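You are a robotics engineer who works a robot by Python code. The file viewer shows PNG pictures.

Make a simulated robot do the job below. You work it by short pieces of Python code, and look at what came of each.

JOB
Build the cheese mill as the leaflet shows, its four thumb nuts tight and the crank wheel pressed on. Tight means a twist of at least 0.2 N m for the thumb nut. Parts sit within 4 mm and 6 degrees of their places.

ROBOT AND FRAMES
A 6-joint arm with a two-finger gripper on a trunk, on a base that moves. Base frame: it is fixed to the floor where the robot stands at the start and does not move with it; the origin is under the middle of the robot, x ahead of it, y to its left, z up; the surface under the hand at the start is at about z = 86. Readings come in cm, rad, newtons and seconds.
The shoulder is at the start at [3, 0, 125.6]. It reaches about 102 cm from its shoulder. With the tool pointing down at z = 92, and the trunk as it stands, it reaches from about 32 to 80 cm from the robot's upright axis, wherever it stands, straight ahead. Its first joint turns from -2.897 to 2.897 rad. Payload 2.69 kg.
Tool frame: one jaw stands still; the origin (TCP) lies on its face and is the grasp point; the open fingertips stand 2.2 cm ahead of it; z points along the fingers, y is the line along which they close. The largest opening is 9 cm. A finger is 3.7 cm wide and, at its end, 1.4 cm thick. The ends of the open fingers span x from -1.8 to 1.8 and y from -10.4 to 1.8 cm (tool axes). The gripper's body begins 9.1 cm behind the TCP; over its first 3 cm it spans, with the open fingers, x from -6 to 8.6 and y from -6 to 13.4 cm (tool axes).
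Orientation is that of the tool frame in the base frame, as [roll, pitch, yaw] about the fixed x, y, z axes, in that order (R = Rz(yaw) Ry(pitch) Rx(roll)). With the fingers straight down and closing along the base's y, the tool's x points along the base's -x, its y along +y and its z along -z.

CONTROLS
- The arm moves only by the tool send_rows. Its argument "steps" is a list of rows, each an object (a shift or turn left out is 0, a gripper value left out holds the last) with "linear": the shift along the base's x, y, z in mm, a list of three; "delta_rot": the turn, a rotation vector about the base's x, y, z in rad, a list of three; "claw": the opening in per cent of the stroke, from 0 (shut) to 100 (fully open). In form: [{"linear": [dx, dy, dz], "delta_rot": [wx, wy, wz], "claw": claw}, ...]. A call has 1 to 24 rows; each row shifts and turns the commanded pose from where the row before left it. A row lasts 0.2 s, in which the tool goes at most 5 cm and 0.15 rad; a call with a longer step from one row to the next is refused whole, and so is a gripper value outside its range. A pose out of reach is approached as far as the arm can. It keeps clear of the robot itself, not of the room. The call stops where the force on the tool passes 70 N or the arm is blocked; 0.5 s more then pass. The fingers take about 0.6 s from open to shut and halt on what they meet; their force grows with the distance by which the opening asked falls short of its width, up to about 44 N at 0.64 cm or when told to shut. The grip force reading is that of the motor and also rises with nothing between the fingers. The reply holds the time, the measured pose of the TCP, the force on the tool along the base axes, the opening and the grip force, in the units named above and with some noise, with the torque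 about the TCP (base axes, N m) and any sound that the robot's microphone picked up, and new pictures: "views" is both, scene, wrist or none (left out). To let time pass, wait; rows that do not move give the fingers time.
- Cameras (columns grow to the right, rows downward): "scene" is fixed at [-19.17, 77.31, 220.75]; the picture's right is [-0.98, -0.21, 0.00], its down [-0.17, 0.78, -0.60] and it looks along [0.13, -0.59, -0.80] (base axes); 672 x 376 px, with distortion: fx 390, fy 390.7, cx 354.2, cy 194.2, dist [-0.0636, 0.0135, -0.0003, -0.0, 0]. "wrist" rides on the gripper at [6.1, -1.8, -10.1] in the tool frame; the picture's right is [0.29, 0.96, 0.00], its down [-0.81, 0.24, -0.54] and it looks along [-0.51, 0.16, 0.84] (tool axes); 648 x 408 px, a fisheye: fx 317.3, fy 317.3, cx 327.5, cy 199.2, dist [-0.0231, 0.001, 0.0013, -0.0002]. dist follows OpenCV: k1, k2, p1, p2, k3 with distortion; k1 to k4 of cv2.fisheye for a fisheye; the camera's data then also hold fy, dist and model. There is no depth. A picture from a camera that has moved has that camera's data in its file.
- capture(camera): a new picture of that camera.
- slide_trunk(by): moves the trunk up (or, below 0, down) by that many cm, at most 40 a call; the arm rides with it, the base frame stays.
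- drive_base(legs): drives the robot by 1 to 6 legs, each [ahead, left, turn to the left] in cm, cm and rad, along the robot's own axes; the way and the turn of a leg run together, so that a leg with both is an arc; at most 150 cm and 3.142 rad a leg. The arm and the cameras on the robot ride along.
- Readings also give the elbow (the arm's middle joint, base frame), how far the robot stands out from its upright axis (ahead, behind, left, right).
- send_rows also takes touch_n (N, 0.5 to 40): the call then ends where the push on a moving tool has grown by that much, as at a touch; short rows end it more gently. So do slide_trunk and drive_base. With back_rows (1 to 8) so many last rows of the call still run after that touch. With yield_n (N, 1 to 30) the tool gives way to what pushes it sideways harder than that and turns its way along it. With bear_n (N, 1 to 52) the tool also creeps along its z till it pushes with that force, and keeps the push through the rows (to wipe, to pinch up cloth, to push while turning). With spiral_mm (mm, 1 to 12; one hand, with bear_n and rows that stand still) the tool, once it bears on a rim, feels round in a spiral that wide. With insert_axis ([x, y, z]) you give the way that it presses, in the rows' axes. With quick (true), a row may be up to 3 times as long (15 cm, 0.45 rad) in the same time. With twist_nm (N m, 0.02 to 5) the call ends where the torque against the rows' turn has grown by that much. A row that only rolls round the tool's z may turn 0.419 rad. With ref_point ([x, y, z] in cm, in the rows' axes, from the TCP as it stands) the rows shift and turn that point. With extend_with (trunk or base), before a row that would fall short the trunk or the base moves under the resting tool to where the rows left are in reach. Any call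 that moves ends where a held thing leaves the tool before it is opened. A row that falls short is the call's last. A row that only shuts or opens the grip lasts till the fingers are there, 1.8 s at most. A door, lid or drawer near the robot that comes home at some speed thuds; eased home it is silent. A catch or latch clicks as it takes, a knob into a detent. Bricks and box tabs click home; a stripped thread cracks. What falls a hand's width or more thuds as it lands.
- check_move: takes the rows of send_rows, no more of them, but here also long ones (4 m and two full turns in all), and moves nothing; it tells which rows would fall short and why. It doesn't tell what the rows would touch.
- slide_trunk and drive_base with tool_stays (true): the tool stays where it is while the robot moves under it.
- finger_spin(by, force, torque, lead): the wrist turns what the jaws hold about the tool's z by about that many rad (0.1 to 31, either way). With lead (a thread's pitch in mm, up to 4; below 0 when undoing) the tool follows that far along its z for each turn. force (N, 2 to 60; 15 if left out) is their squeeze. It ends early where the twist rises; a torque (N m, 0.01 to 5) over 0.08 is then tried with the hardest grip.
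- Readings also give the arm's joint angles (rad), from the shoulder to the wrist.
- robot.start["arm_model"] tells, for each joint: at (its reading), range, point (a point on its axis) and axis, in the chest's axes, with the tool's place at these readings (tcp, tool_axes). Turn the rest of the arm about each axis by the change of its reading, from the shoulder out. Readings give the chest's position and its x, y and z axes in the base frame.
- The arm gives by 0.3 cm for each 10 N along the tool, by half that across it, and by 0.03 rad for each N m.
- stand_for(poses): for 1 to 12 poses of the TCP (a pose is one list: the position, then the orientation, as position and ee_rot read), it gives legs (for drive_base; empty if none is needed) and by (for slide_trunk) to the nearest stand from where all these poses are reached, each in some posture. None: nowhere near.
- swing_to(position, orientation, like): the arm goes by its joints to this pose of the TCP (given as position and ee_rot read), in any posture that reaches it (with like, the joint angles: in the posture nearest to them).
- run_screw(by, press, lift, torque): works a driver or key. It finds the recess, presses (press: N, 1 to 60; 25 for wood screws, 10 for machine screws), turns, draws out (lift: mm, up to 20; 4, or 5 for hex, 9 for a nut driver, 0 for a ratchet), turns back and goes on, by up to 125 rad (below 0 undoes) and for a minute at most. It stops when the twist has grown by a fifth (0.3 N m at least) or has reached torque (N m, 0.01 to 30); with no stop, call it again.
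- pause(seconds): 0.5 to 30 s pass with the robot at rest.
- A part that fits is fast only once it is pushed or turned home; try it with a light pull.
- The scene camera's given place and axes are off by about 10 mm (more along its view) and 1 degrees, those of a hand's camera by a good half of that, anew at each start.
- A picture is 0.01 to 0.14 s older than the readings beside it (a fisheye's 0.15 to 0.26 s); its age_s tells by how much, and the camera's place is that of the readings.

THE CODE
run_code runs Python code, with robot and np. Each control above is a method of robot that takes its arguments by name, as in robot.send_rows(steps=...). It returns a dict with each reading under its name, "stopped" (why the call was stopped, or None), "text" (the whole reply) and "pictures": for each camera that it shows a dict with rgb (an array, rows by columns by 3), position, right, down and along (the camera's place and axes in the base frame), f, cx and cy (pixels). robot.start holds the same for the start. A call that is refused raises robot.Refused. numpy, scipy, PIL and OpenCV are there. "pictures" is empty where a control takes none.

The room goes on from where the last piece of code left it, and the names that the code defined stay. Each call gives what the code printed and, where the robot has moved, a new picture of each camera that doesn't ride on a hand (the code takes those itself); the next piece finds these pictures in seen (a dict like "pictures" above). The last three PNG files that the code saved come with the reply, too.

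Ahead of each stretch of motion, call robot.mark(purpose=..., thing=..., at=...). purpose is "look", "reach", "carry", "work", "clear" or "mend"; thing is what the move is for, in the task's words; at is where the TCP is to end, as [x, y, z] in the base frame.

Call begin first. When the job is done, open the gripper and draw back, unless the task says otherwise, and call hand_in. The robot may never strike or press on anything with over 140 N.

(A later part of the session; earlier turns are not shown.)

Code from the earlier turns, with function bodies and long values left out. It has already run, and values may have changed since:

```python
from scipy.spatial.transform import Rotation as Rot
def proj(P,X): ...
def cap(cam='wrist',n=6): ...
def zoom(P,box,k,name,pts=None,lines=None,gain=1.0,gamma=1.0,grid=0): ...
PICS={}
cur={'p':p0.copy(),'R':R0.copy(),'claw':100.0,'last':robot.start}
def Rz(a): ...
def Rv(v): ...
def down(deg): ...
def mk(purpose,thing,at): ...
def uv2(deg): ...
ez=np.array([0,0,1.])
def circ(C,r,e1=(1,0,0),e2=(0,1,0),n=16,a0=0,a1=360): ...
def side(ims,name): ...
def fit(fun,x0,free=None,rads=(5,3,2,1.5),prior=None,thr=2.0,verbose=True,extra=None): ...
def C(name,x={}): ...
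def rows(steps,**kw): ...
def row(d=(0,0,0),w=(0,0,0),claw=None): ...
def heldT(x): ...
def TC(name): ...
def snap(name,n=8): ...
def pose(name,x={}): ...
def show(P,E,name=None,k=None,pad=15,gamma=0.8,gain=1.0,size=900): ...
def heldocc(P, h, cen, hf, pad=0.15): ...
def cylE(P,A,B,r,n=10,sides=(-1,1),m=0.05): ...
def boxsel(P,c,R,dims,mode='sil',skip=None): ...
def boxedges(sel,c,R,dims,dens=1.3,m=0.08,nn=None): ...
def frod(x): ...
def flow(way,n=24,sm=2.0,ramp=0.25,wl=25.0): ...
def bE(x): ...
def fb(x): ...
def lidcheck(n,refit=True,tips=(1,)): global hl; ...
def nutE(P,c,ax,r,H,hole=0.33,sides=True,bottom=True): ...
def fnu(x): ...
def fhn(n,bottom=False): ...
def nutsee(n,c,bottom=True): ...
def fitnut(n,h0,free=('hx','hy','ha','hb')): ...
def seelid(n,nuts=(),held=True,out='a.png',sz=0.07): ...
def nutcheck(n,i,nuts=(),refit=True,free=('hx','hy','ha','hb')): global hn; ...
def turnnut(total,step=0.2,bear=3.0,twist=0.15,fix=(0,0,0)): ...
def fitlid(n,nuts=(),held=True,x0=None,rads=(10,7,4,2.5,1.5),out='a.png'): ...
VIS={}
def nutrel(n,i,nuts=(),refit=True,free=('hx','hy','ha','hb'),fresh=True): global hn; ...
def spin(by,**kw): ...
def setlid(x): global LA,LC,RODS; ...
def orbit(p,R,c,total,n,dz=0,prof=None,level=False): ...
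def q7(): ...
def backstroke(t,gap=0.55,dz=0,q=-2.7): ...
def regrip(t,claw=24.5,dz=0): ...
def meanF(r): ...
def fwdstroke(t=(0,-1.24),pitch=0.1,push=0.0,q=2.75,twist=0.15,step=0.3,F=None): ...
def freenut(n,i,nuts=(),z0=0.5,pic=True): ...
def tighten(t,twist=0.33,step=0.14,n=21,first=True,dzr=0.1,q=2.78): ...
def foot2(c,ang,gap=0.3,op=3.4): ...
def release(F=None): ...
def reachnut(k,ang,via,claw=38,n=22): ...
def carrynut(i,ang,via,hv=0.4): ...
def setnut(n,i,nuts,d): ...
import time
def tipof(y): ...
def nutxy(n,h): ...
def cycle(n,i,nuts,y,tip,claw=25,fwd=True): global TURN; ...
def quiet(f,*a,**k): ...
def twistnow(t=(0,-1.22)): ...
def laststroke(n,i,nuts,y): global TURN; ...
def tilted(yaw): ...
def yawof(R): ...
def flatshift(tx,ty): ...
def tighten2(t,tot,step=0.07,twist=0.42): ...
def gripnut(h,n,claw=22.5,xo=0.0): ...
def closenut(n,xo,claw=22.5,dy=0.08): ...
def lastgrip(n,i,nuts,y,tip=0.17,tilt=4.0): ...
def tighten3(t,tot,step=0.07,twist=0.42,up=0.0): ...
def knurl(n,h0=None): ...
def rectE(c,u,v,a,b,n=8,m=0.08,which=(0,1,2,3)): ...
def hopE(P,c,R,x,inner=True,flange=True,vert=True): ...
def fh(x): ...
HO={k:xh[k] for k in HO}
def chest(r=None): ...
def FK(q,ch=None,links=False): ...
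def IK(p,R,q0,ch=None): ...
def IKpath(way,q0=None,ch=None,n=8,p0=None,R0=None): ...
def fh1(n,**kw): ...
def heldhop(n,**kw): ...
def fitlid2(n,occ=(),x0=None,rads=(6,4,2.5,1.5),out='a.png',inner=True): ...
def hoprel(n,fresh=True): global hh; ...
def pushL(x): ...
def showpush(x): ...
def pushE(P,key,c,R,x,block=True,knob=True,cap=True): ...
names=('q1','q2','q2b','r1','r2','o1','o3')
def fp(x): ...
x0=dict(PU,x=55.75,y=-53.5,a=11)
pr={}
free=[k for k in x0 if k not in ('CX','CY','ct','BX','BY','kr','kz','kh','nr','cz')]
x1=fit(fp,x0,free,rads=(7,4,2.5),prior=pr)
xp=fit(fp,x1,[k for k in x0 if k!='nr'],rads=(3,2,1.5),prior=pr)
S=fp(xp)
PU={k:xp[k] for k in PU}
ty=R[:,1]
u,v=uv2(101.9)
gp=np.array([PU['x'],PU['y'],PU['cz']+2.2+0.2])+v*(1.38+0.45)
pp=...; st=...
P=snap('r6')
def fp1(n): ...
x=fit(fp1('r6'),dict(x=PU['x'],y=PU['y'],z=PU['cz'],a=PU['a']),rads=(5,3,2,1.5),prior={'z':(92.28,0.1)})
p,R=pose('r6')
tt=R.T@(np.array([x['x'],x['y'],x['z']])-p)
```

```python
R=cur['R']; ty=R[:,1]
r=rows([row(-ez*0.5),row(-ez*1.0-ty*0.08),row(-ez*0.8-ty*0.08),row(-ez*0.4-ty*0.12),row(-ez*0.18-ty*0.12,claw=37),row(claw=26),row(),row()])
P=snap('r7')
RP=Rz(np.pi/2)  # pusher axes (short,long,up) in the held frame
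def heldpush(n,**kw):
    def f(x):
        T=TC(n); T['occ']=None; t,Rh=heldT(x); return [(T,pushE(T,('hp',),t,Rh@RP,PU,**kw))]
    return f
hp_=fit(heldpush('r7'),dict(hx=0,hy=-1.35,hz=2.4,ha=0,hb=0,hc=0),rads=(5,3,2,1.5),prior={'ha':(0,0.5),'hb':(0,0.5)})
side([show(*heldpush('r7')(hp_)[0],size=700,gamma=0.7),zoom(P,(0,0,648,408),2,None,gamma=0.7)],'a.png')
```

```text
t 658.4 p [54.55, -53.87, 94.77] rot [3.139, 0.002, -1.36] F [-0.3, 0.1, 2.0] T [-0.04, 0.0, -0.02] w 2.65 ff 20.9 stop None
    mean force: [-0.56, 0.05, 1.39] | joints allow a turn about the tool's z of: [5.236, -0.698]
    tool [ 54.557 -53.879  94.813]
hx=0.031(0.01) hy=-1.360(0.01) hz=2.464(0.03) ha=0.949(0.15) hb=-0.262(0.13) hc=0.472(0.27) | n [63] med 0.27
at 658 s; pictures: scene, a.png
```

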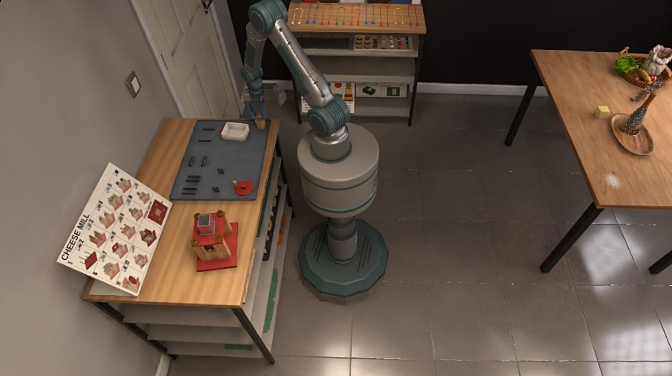

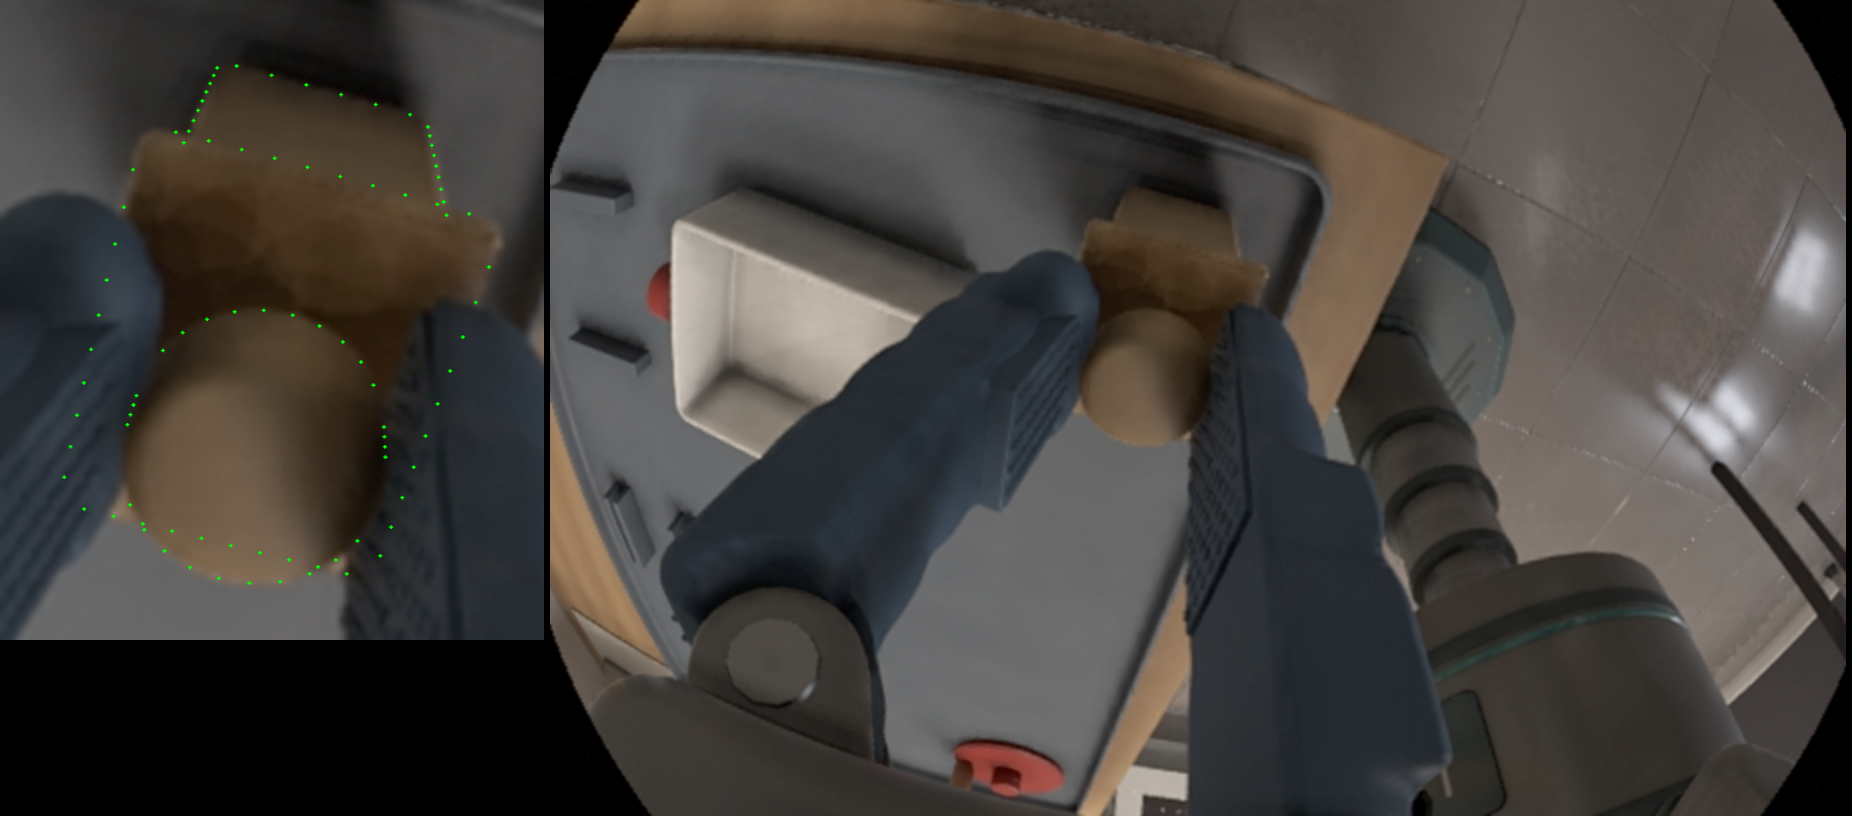

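```python
p=cur['p'].copy(); HT=np.array([48.57,14.63,105.2])
Rt=down(110.45); pt=HT+ez*(1.5+5.95)-Rt@[hp_['hx'],hp_['hy'],hp_['hz']]
st,pp=flow([(p+[0,0.3,5],down(102)),(p+[-3,25,16],down(105)),(pt+[0.9,-8,2.6],down(110)),(pt+ez*1.8,Rt),(pt,Rt)],24,sm=2.0,ramp=(0.16,0.25),wl=18)
print(robot.check_move(steps=st)['text'])
mk('carry','pusher',pt-ez*7.0); r=rows(st+[row(),row()]); print(cur['p']-pt,r['joint angles'])
def pushrel(n,fresh=True,rads=(6,4,2.5,1.5)):
    global hp_
    if fresh: snap(n)
    hp_=fit(heldpush(n),hp_,rads=(4,3,2,1.5)); P=C(n)
    occ=[heldocc(P,hp_,(0,0,-3.2),(2.1,1.7,2.75),0.08),heldocc(P,hp_,(0,0,-0.25),(2.5,2.1,0.25),0.08)]
    def f(x):
        P=C(n); P['occ']=occ; u,v=uv2(x['a']+90); return [(P,hopE(P,np.array([x['x'],x['y'],x['z']]),np.c_[u,v,ez],dict(HO,fz=HO['z']-5.0)))]
    xl=fitlid2(n,occ+[(HT-ez*2.6,Rz(np.radians(20.45)),(2.6,3.0,2.7))],inner=False,out=None)
    x=fit(f,dict(x=xl['x'],y=xl['y'],z=xl['z']+5.3,a=xl['a']),rads=(3,2,1.5),prior={'z':(xl['z']+5.3,0.05),'a':(xl['a'],0.6)})
    side([show(*heldpush(n)(hp_)[0],size=800,gamma=0.7),show(*f(x)[0],size=800,gamma=0.7,pad=30)],'a.png')
    p,R=pose(n); t,Rh=heldT(hp_); b=p+R@(t-Rh[:,2]*5.95); u,v=uv2(x['a']); d=b-np.array([x['x'],x['y'],x['z']])
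    e=np.degrees(Rot.from_matrix(R@Rh@Rz(np.radians(x['a']+90)).T).as_rotvec())
    print('pusher bottom - hopper mouth: u,v,z',np.round([d@u,d@v,d[2]],3),'world',d,'rot err deg',e); return d,e
d,e=pushrel('r8')
```

```text
flow max step 3.91 max turn 0.009
every row is in reach
Traceback (most recent call last):
  File "code246", line 5, in <module>
    mk('carry','pusher',pt-ez*7.0); r=rows(st+[row(),row()]); print(cur['p']-pt,r['joint angles'])
                                      ~~~~^^^^^^^^^^^^^^^^^^
  File "code23", line 3, in rows
    r=robot.send_rows(steps=steps,**kw); upd(r); cur['rp']=cur['p'].copy(); cur['rR']=cur['R'].copy(); sync()
Refused: the rows must be a list of 1 to 24 entries
at 658 s; pictures: scene
```

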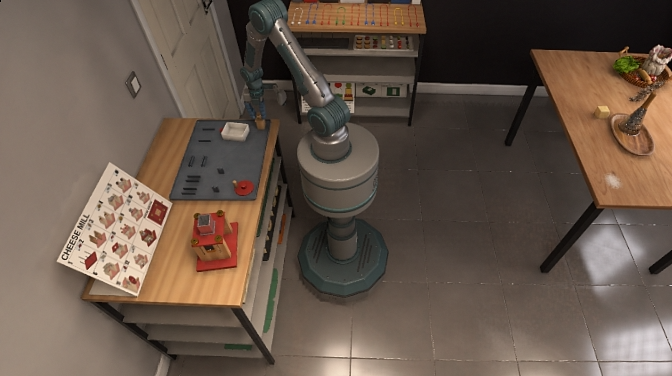

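```python
r=rows(st); time.sleep(0.4); print(cur['p']-pt,r['joint angles'])
def pushrel(n,fresh=True,rads=(6,4,2.5,1.5)):
    global hp_
    if fresh: snap(n)
    hp_=fit(heldpush(n),hp_,rads=(4,3,2,1.5)); P=C(n)
    occ=[heldocc(P,hp_,(0,0,-3.2),(2.1,1.7,2.75),0.08),heldocc(P,hp_,(0,0,-0.25),(2.5,2.1,0.25),0.08)]
    def f(x):
        P=C(n); P['occ']=occ; u,v=uv2(x['a']+90); return [(P,hopE(P,np.array([x['x'],x['y'],x['z']]),np.c_[u,v,ez],dict(HO,fz=HO['z']-5.0)))]
    xl=fitlid2(n,occ+[(HT-ez*2.6,Rz(np.radians(20.45)),(2.6,3.0,2.7))],inner=False,out='b.png')
    x=fit(f,dict(x=xl['x'],y=xl['y'],z=xl['z']+5.3,a=xl['a']),rads=(3,2,1.5),prior={'z':(xl['z']+5.3,0.05),'a':(xl['a'],0.6)})
    side([show(*heldpush(n)(hp_)[0],size=800,gamma=0.7),show(*f(x)[0],size=800,gamma=0.7,pad=30)],'a.png')
    p,R=pose(n); t,Rh=heldT(hp_); b=p+R@(t-Rh[:,2]*5.95); u,v=uv2(x['a']); d=b-np.array([x['x'],x['y'],x['z']])
    e=np.degrees(Rot.from_matrix(R@Rh@Rz(np.radians(x['a']+90)).T).as_rotvec())
    print('pusher bottom - hopper mouth: u,v,z',np.round([d@u,d@v,d[2]],3),'world',d,'rot err deg',e); return d,e
d,e=pushrel('r8')
```

```text
t 664.0 p [47.11, 14.3, 114.96] rot [3.141, 0.0, -1.219] F [0.0, 0.0, -0.5] T [-0.01, -0.01, -0.01] w 2.57 ff 19.3 stop None
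    joints allow a turn about the tool's z of: [4.014, -1.92]
    tool [ 47.129  14.297 114.964]
[-0.156  0.113 -0.149] [-0.93, 0.469, 0.0, 1.641, -0.002, 1.028, -0.991]
hx=0.015(0.01) hy=-1.368(0.01) hz=2.755(0.03) ha=2.322(0.18) hb=-0.318(0.13) hc=-0.330(0.28) | n [58] med 0.25
x=48.562(0.01) y=14.595(0.01) z=99.882(0.03) a=20.321(0.14) | n [43] med 0.08
x=48.635(0.01) y=14.592(0.01) z=105.157(0.04) a=20.347(0.29) | n [55] med 0.24
pusher bottom - hopper mouth: u,v,z [0.094 0.261 1.107] world [-0.002  0.277  1.107] rot err deg [ 1.103 -2.07   0.176]
at 664 s; pictures: scene, b.png, a.png
```

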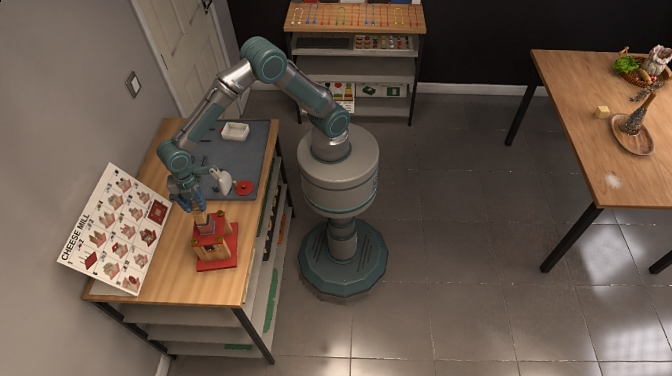

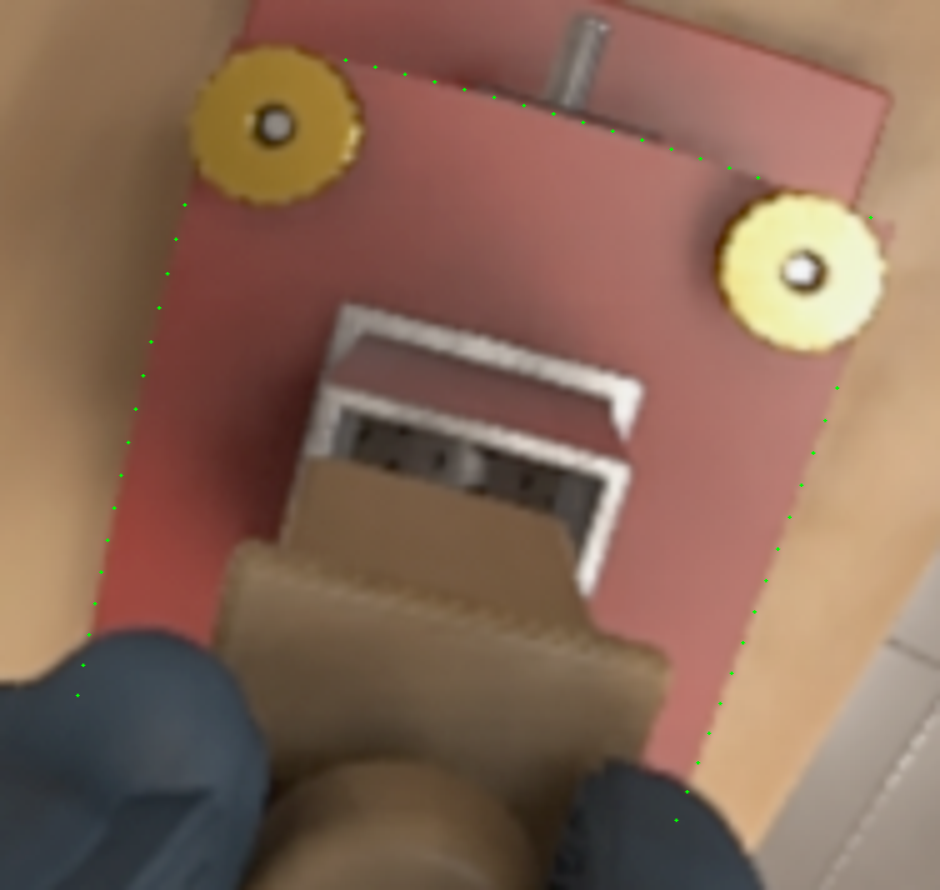

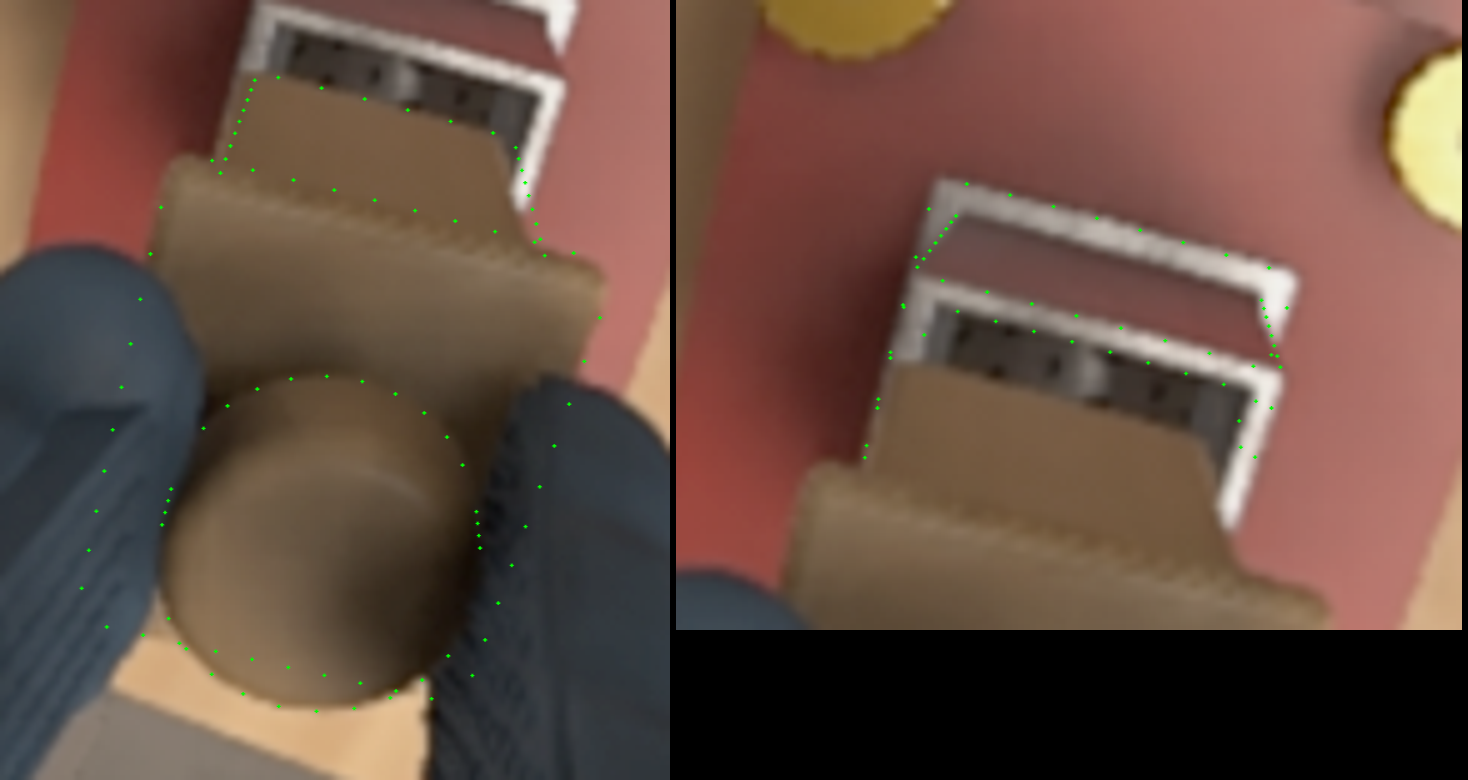

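```python
hp_=fit(heldpush('r8'),dict(hp_,ha=4.2,hy=-1.42),rads=(3,2,1.5,1.2))
d,e=pushrel('r8',fresh=False)
```

```text
hx=0.009(0.01) hy=-1.437(0.01) hz=2.776(0.03) ha=4.684(0.16) hb=-0.178(0.12) hc=0.581(0.27) | n [60] med 0.15
hx=0.012(0.01) hy=-1.436(0.01) hz=2.771(0.03) ha=4.658(0.15) hb=-0.175(0.13) hc=0.567(0.28) | n [62] med 0.2
x=48.562(0.01) y=14.595(0.01) z=99.882(0.03) a=20.321(0.14) | n [43] med 0.08
x=48.617(0.01) y=14.587(0.01) z=105.149(0.04) a=20.574(0.30) | n [52] med 0.18
pusher bottom - hopper mouth: u,v,z [0.424 0.242 1.114] world [0.312 0.376 1.114] rot err deg [ 1.787 -4.307 -0.948]
at 664 s; pictures: b.png, a.png
```

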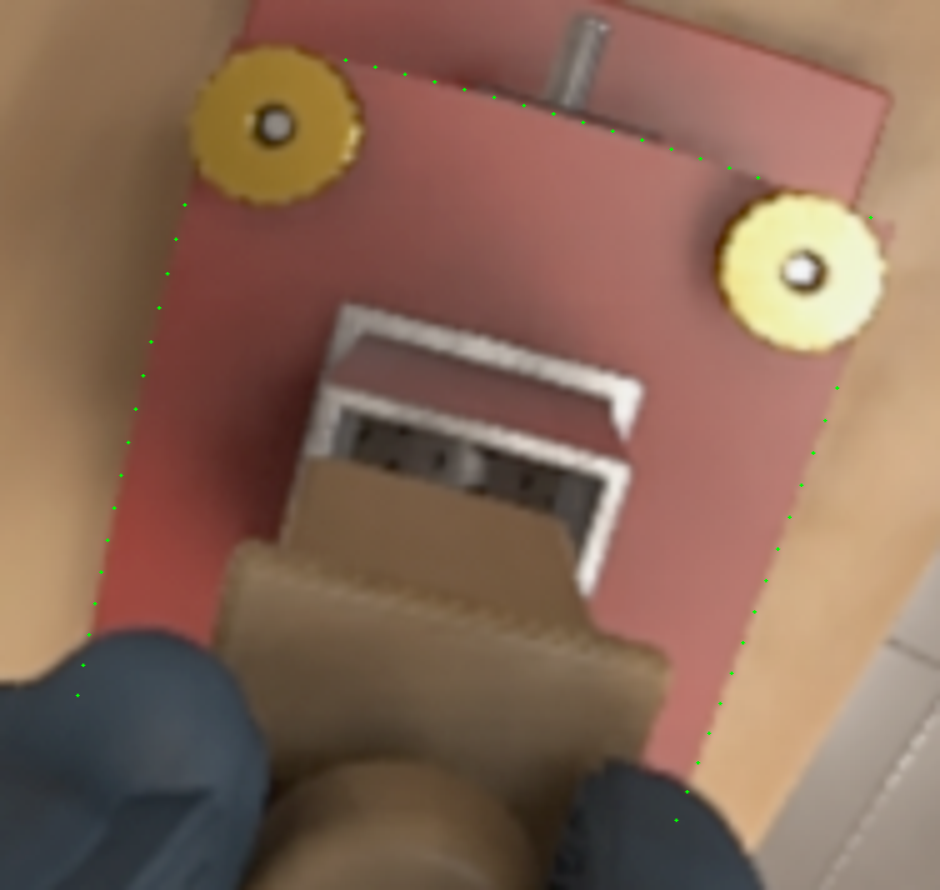

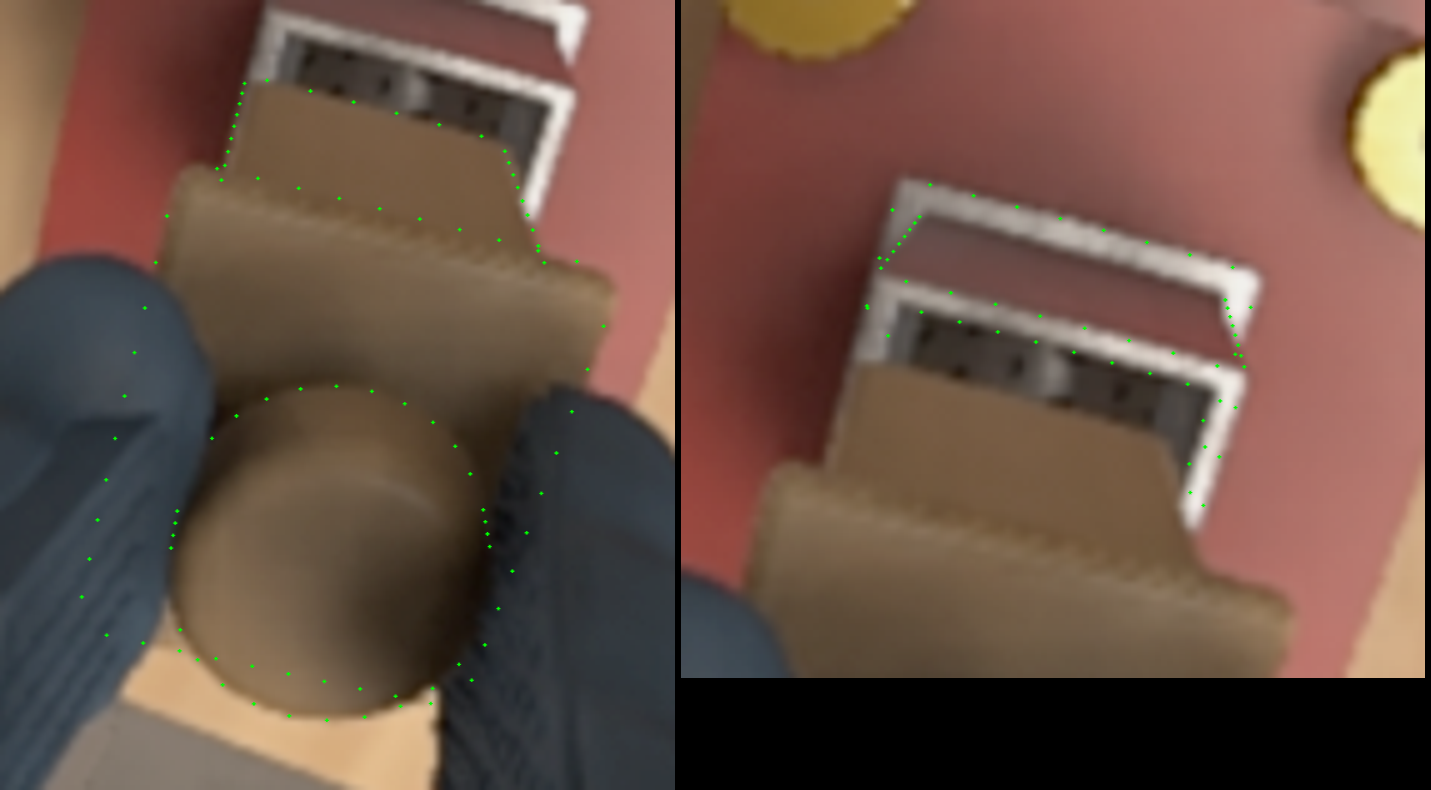

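```python
w=-np.radians(e)*np.array([0.95,0.95,0.7]); t,Rh=heldT(hp_); c=cur['R']@(t-Rh[:,2]*5.95); dd=-np.array([d[0]-0.02,d[1]-0.02,0])-(Rv(w)@c-c); p0=cur['p'].copy(); print(dd)
r=rows([row(dd*0.25-ez*0.1,w*0.25),row(dd*0.4-ez*0.15,w*0.4),row(dd*0.35-ez*0.15,w*0.35),row(-ez*0.15),row(-ez*0.15)]+[row(-ez*0.17)]*7,touch_n=2.0)
time.sleep(0.3); print('went',cur['p']-p0); d,e=pushrel('r9')
```

```text
[ 0.34  -0.114  0.122]
t 666.8 p [47.6, 14.13, 113.31] rot [3.067, -0.002, -1.207] F [0.2, -0.1, -0.1] T [0.01, 0.01, 0.0] w 2.57 ff 19.2 stop None
    joints allow a turn about the tool's z of: [4.014, -1.92]
    tool [ 47.598  14.218 113.262]
went [ 0.469 -0.079 -1.702]
hx=-0.000(0.01) hy=-1.426(0.01) hz=2.785(0.03) ha=4.570(0.20) hb=-0.378(0.12) hc=0.594(0.30) | n [59] med 0.17
x=48.652(0.01) y=14.738(0.01) z=99.837(0.03) a=20.268(0.17) | n [40] med 0.15
x=48.710(0.01) y=14.720(0.01) z=105.092(0.04) a=20.301(0.24) | n [51] med 0.17
pusher bottom - hopper mouth: u,v,z [ 0.019 -0.052 -0.664] world [ 0.036 -0.043 -0.664] rot err deg [ 0.307 -0.138  0.019]
at 667 s; pictures: scene, b.png, a.png
```

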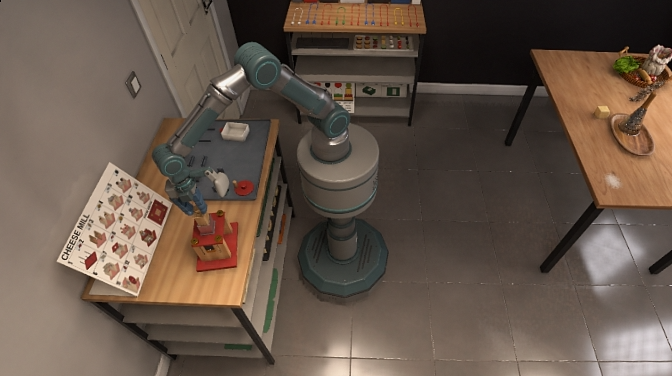

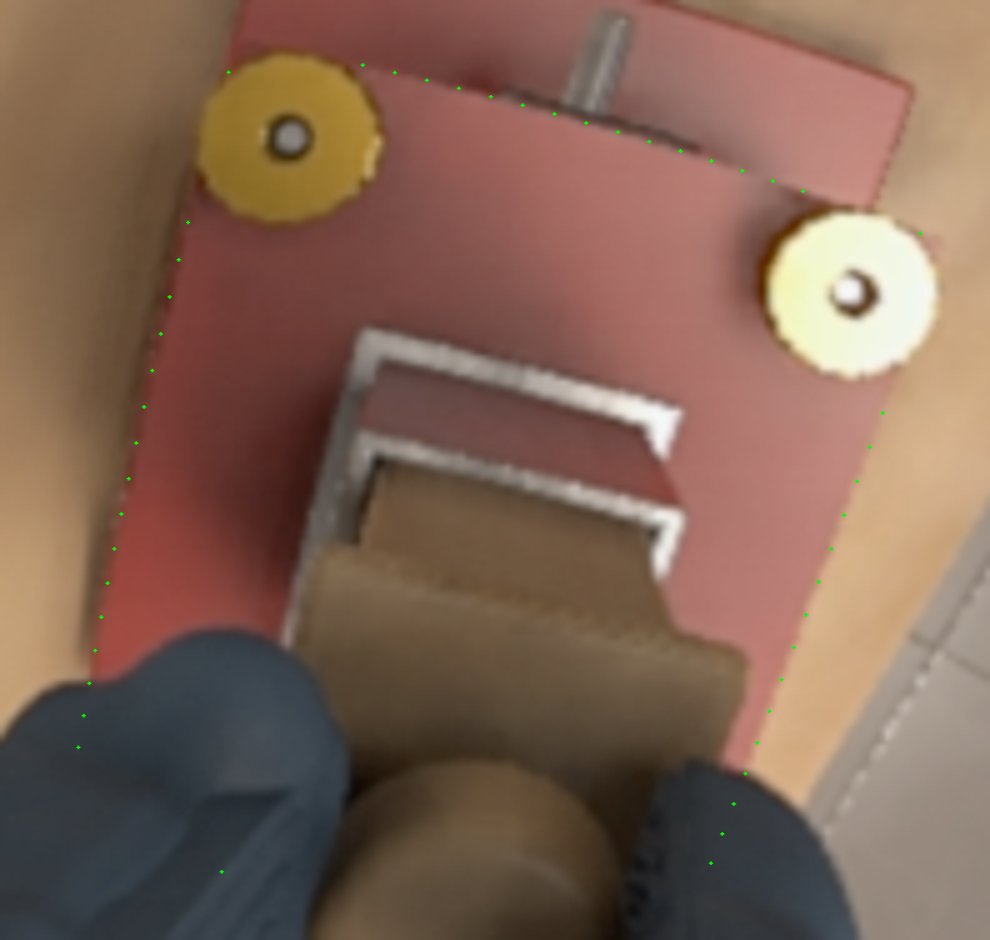

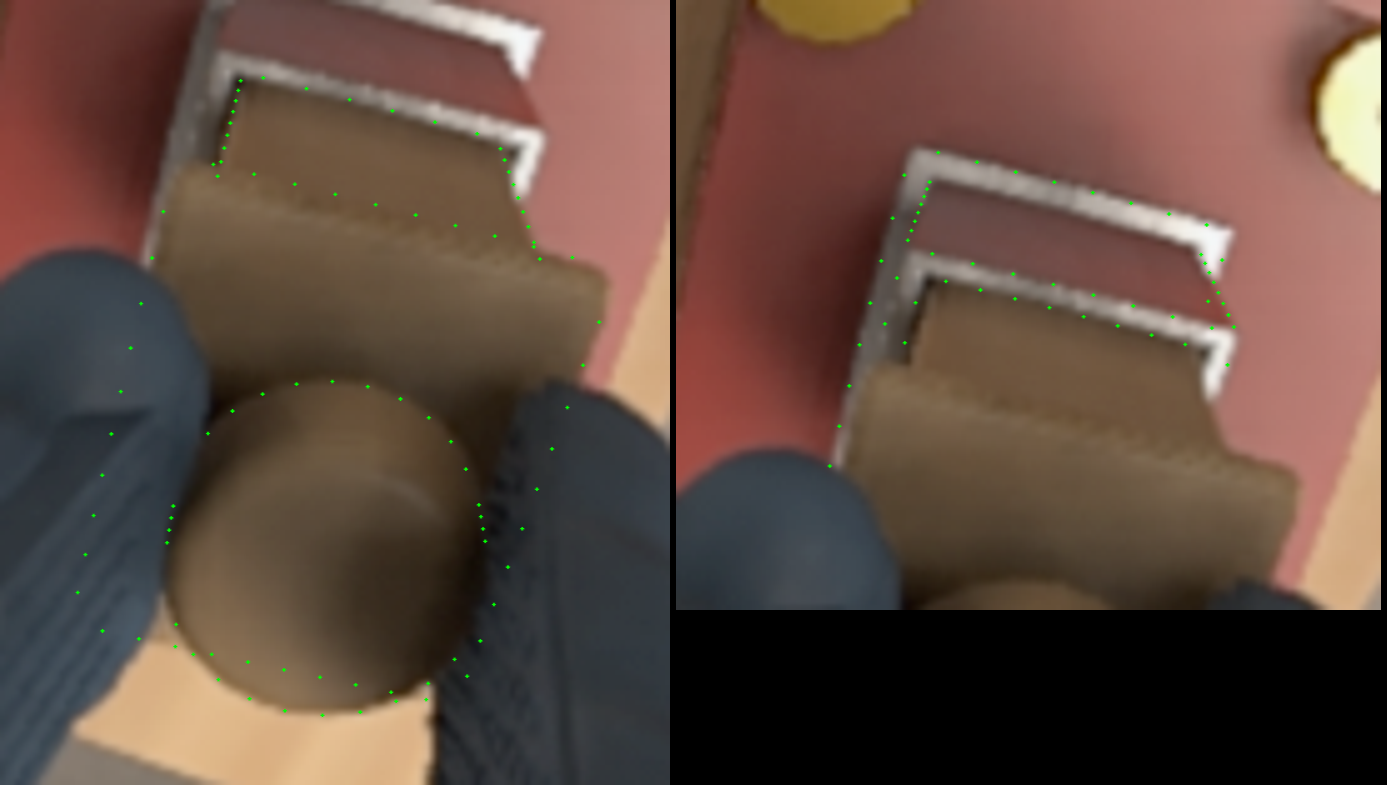

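```python
p0=cur['p'].copy()
r=rows([row(-ez*0.3)]+[row(-ez*0.48)]*8+[row(-ez*0.3)]+[row(-ez*0.17)]*5,touch_n=3.0)
time.sleep(0.3); print('went',cur['p']-p0); P=snap('r10')
hp_=fit(heldpush('r10',block=False),hp_,rads=(4,3,2,1.5),prior={'ha':(4.5,1),'hb':(-0.3,1)}); p,R=pose('r10'); print('cap top',p+R@heldT(hp_)[0])
side([show(*heldpush('r10',block=False)(hp_)[0],size=700,gamma=0.7,pad=30),zoom(P,(0,0,648,408),2,None,gamma=0.7)],'a.png')
```

```text
t 670.0 p [47.58, 14.15, 108.72] rot [3.067, 0.0, -1.207] F [0.1, 1.4, -1.3] T [0.05, 0.0, 0.04] w 2.57 ff 18.6 stop stopped in row 14: the force on the tool changed by as much as was asked; the commanded pose now lies on the row's line, as far along as the tool got
    joints allow a turn about the tool's z of: [4.014, -1.92] | stopped in row 14: the force on the tool changed by as much as was asked; the commanded pose now lies on the row's line, as far along as the tool got
    tool [ 47.636  14.223 108.64 ]
went [ 0.038  0.005 -4.622]
hx=0.000(0.01) hy=-1.422(0.01) hz=2.753(0.03) ha=3.936(0.34) hb=-0.993(0.30) hc=0.788(0.29) | n [45] med 0.23
cap top [ 48.765  14.655 105.787]
at 670 s; pictures: scene, a.png
```

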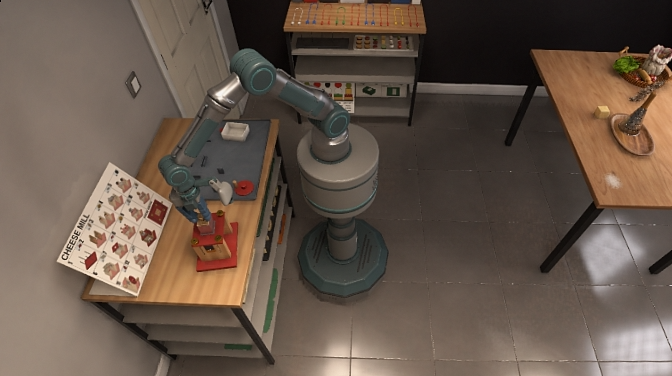

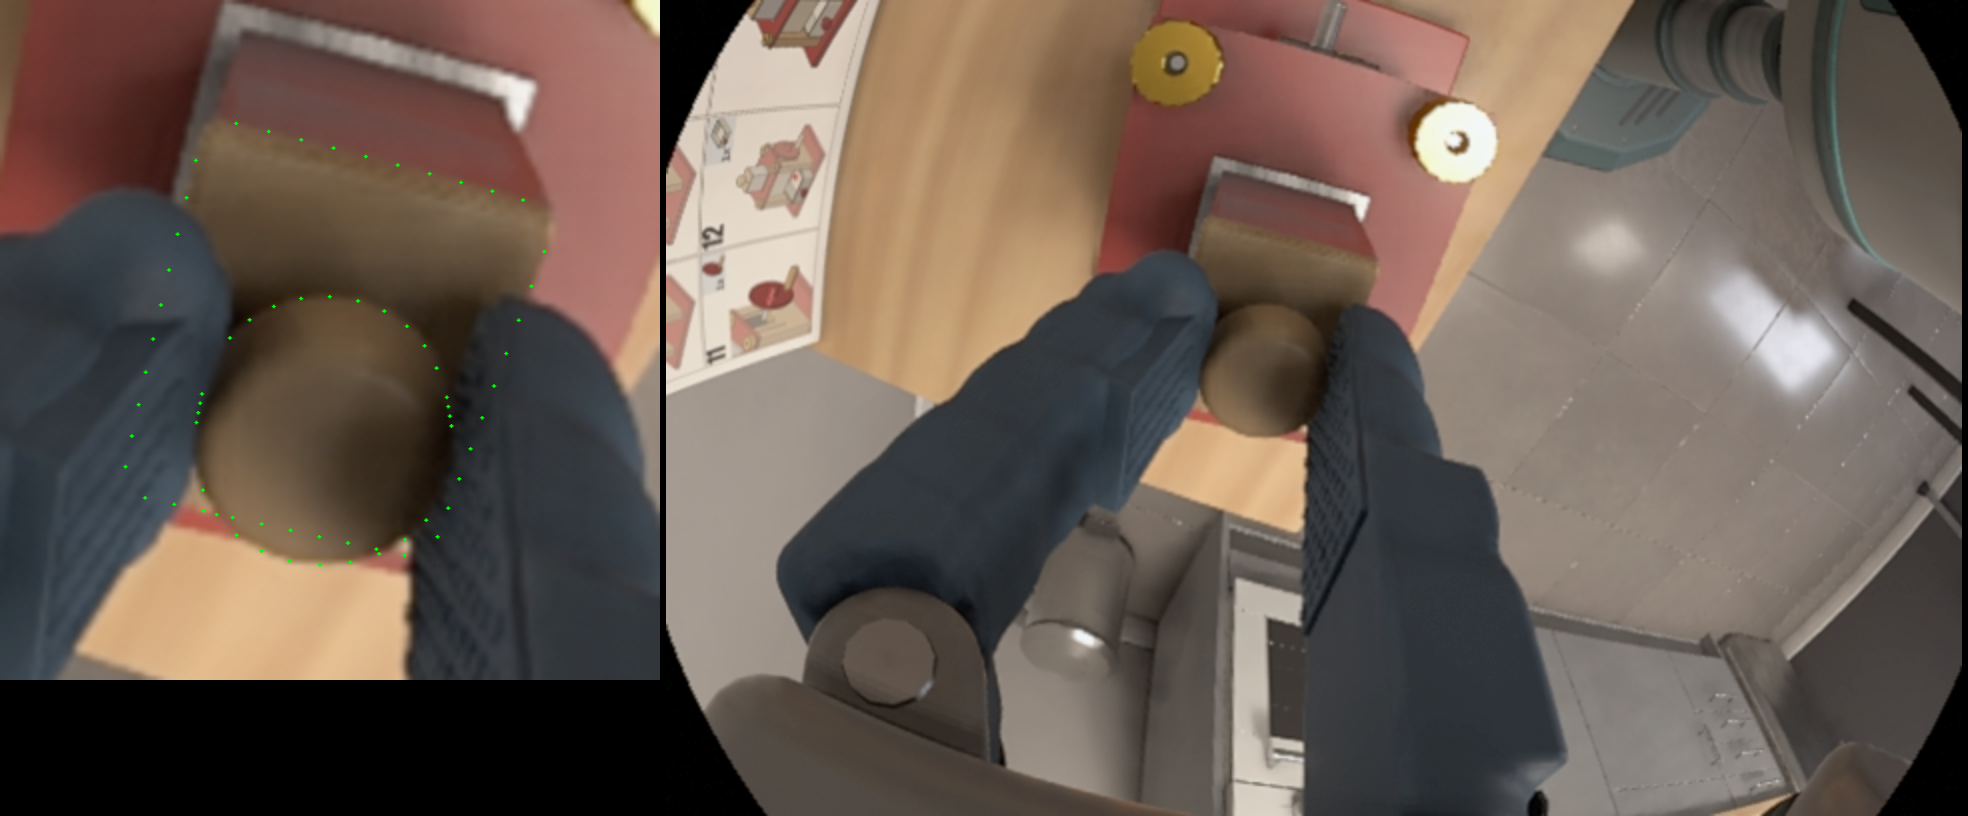

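```python
c=np.array([49.8,-15.0,88.0])
good=[]
for n in PICS:
    try:
        P=C(n); q=proj(P,c[None])[0]; D=np.linalg.norm(c-P['position'])
        if 50<q[0]<600 and 30<q[1]<380 and (c-P['position'])@P['along']>0 and D<33: good.append((n,np.round(q),np.round(P['position'],1),round(D,1)))
    except Exception as e: pass
for g in good: print(g)
def crop(n,c,s,k=None,size=600,**kw):
    P=C(n); q=proj(P,np.array(c,float)[None])[0]; D=np.linalg.norm(np.array(c)-P['position']); h=int(s*317/D)
    box=(max(0,int(q[0])-h),max(0,int(q[1])-h),min(648,int(q[0])+h),min(408,int(q[1])+h)); return zoom(P,box,k or max(1,int(size/2/h)),None,**kw)
side([crop(n,c,6,gamma=0.7) for n in ('r1','r2','r7')],'a.png')
```

```text
('c0', array([441.,  49.]), array([ 55. , -24.6, 117.5]), np.float64(31.5))
('e1', array([429., 218.]), array([ 62.7, -22.7, 106.2]), np.float64(23.6))
('e2', array([447., 280.]), array([ 62.4, -22.9, 100.2]), np.float64(19.2))
('e3', array([454., 281.]), array([ 62.9, -22.8, 100.1]), np.float64(19.5))
('f1', array([380., 270.]), array([ 53.8, -30.7, 104. ]), np.float64(22.8))
('f2', array([391., 296.]), array([ 53.9, -30.6, 101.1]), np.float64(20.8))
('f3', array([391., 299.]), array([ 54. , -30.8, 101.1]), np.float64(20.9))
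('g1', array([364., 285.]), array([ 46.2, -35.1, 106.2]), np.float64(27.3))
('g2', array([369., 334.]), array([ 46.1, -35. , 101.2]), np.float64(24.3))
('g3', array([373., 334.]), array([ 46.3, -35.3, 101.2]), np.float64(24.5))
('j4', array([373., 379.]), array([ 68.8, -38.6, 100.7]), np.float64(32.8))
('j5', array([368., 374.]), array([ 69.5, -38.6,  99.9]), np.float64(32.9))
('r1', array([519., 242.]), array([ 45.5, -37.1, 105.8]), np.float64(28.7))
('r2', array([545., 275.]), array([ 45.6, -37.7, 101.6]), np.float64(26.8))
at 670 s; pictures: a.png
```

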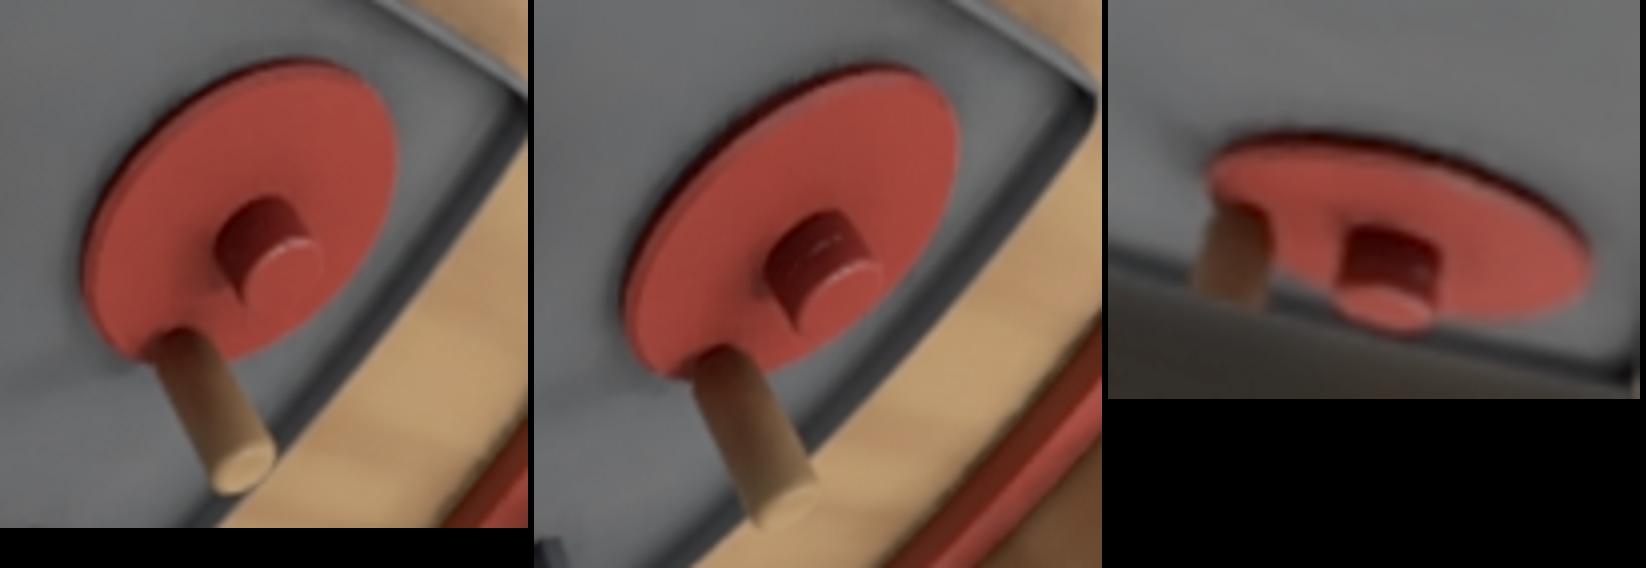

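```python
WH=dict(x=49.8,y=-15.0,R=4.1,dz=86.9,hr=1.0,hz=88.3,a=13,kd=3.0,kr=0.7,kz=91.0)
def cylsil(P,key,A,B,r,top=True,bot=True,n=14,ns=5,full=False):
    "silhouette of a cylinder from A (bottom) to B (top), seen from above B"
    w=(B-A)/np.linalg.norm(B-A); e1=np.cross(w,[0.3,0.5,0.81]); e1/=np.linalg.norm(e1); e2=np.cross(w,e1); d=P['position']-B
    az=VIS.setdefault((key,'az'),np.degrees(np.arctan2(d@e2,d@e1))); E=[]
    if ns: E+=cylE(P,A,B,r,ns,m=0.15)
    if top: E.append(circ(B,r,e1,e2,2*n) if full else circ(B,r,e1,e2,n,az+105,az+255))
    if bot: E.append(circ(A,r,e1,e2,n,az-70,az+70))
    return E
def wheelE(P,key,c,R,x):
    "c: centre of the underside; R columns: toward handle, side, up"
    u,v,w=R.T; z=lambda k:x[k]-86.33; k=c+u*x['kd']
    E=cylsil(P,(key,0),c,c+w*z('dz'),x['R'],n=24,ns=0)+cylsil(P,(key,1),c+w*z('dz'),c+w*z('hz'),x['hr'],n=7,ns=3,full=True)+cylsil(P,(key,2),k+w*z('dz'),k+w*z('kz'),x['kr'],n=5,ns=8)
    P['occ']=list(P.get('occ') or [])+[(k+w*(z('dz')+z('kz'))/2,R,(x['kr']*0.68,x['kr']*0.68,(z('kz')-z('dz'))/2-0.05)),(c+w*(z('dz')+z('hz'))/2,R,(x['hr']*0.68,x['hr']*0.68,(z('hz')-z('dz'))/2-0.05))]
    return E
names=('r1','r2','e1','f1','f2','g1','e2')
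def fw(x):
    o=[]
    for n in names:
        P=C(n,x); P['occ']=None; u,v=uv2(x['a']); o.append((P,wheelE(P,('wh',n),np.array([x['x'],x['y'],86.33]),np.c_[u,v,ez],x)))
    return o
x0=dict(WH); pr={}
for n in names:
    for k in 'xyz': x0[n+'_'+k]=0; pr[n+'_'+k]=(0,0.08)
xw=fit(fw,x0,rads=(5,3,2,1.5),prior=pr)
S=fw(xw); side([show(P,E,size=600,gamma=0.7) for P,E in S[:3]],'a.png'); side([show(P,E,size=600,gamma=0.7) for P,E in S[3:]],'b.png')
side([np.rot90(zoom(C('r10'),(0,60,90,200),7,None),-1),np.rot90(zoom(C('q10'),(505,70,590,200),7,None),1)],'c.png')
```

```text
x=49.561(0.03) y=-14.809(0.04) R=4.078(0.01) dz=86.751(0.02) hr=1.087(0.01) hz=88.332(0.02) a=12.221(0.26) kd=3.228(0.01) kr=0.776(0.01) kz=90.885(0.03) r1_x=-0.106(0.03) r1_y=-0.137(0.04) r1_z=-0.000(0.04) r2_x=-0.122(0.03) r2_y=-0.146(0.05) r2_z=-0.117(0.04) e1_x=0.030(0.04) e1_y=0.036(0.04) e1_z=-0.074(0.04) f1_x=0.120(0.03) f1_y=0.123(0.04) f1_z=-0.069(0.05) f2_x=-0.026(0.04) f2_y=0.079(0.05) f2_z=-0.069(0.05) g1_x=-0.123(0.04) g1_y=-0.009(0.06) g1_z=-0.049(0.06) e2_x=0.227(0.04) e2_y=0.054(0.04) e2_z=-0.106(0.03) | n [89, 89, 63, 31, 19, 17, 58] med 0.16
at 670 s; pictures: a.png, c.png
```

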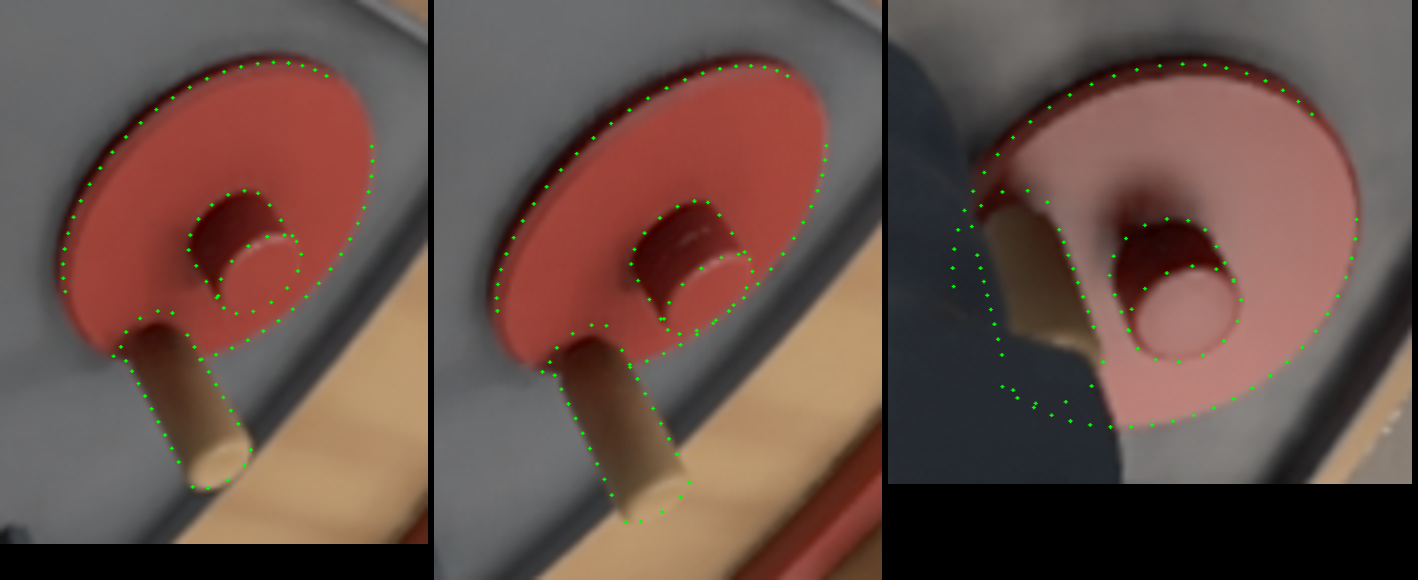

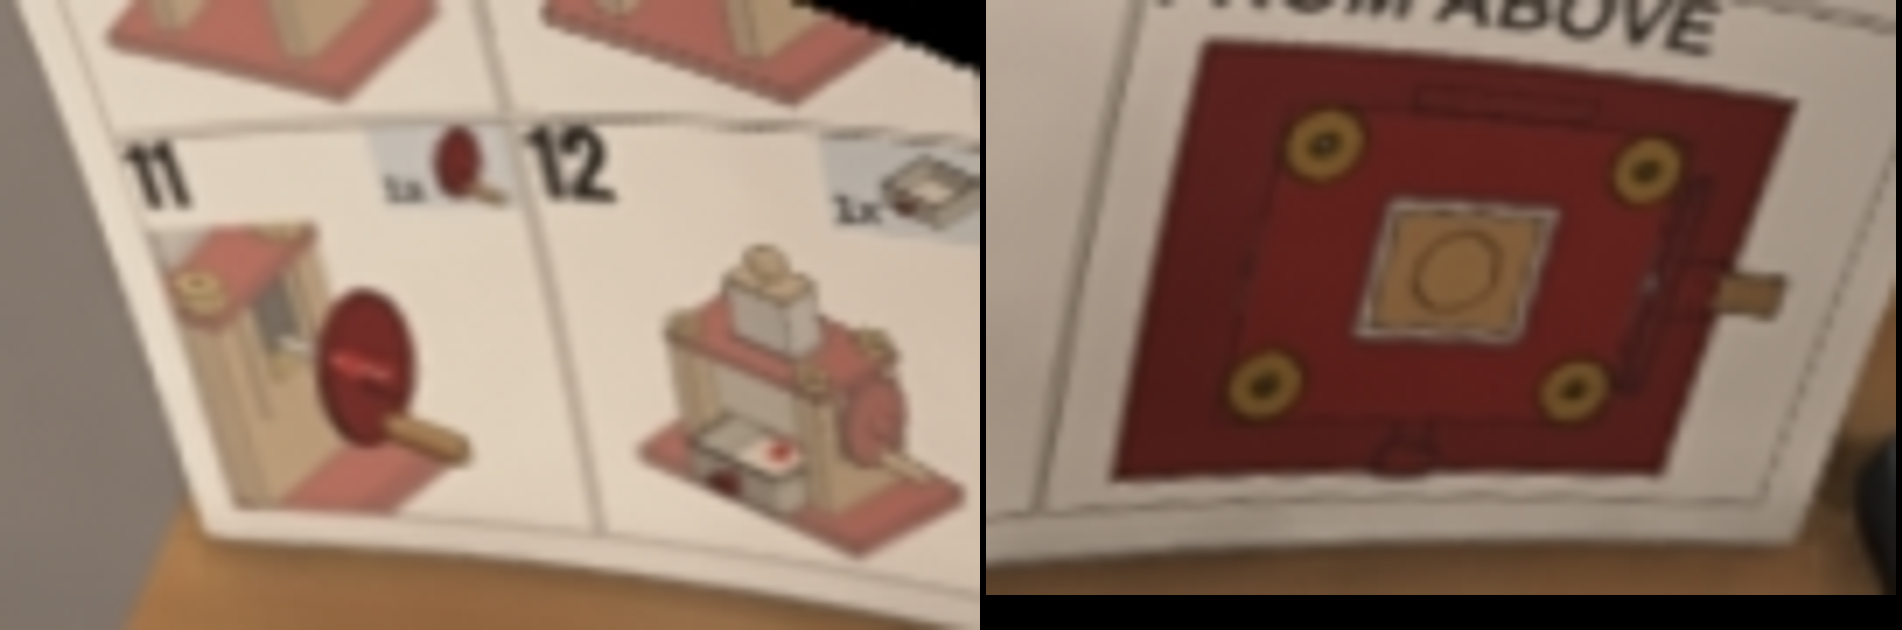

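```python
print([n for n in PICS if PICS[n]['rgb'].shape[1]==672])
S=cap('scene',4)
p,R,L=FK(cur['last']['joint angles'],links=True); print(L)
for k in ('position','f','cx','cy'): print(k,S[k])
zoom(S,(140,110,260,240),8,'a.png',pts=list(L[3:])+[p],gamma=0.8);
side([crop(n,(61,-17.5,88),8,gamma=0.6,size=700) for n in ('q9c','e1')],'b.png')
```

```text
[]
[[ 13.422 -30.568 103.224]
 [ 13.414 -30.497 120.534]
 [ 17.509 -25.201 130.699]
 [ 29.101 -10.26  152.25 ]
 [ 36.438  -0.881 148.083]
 [ 48.893  15.001 132.566]
 [ 48.425  14.824 125.584]]
position [-19.17  77.31 220.75]
f 390.0
cx 354.2
cy 194.2
at 670 s; pictures: a.png, b.png
```

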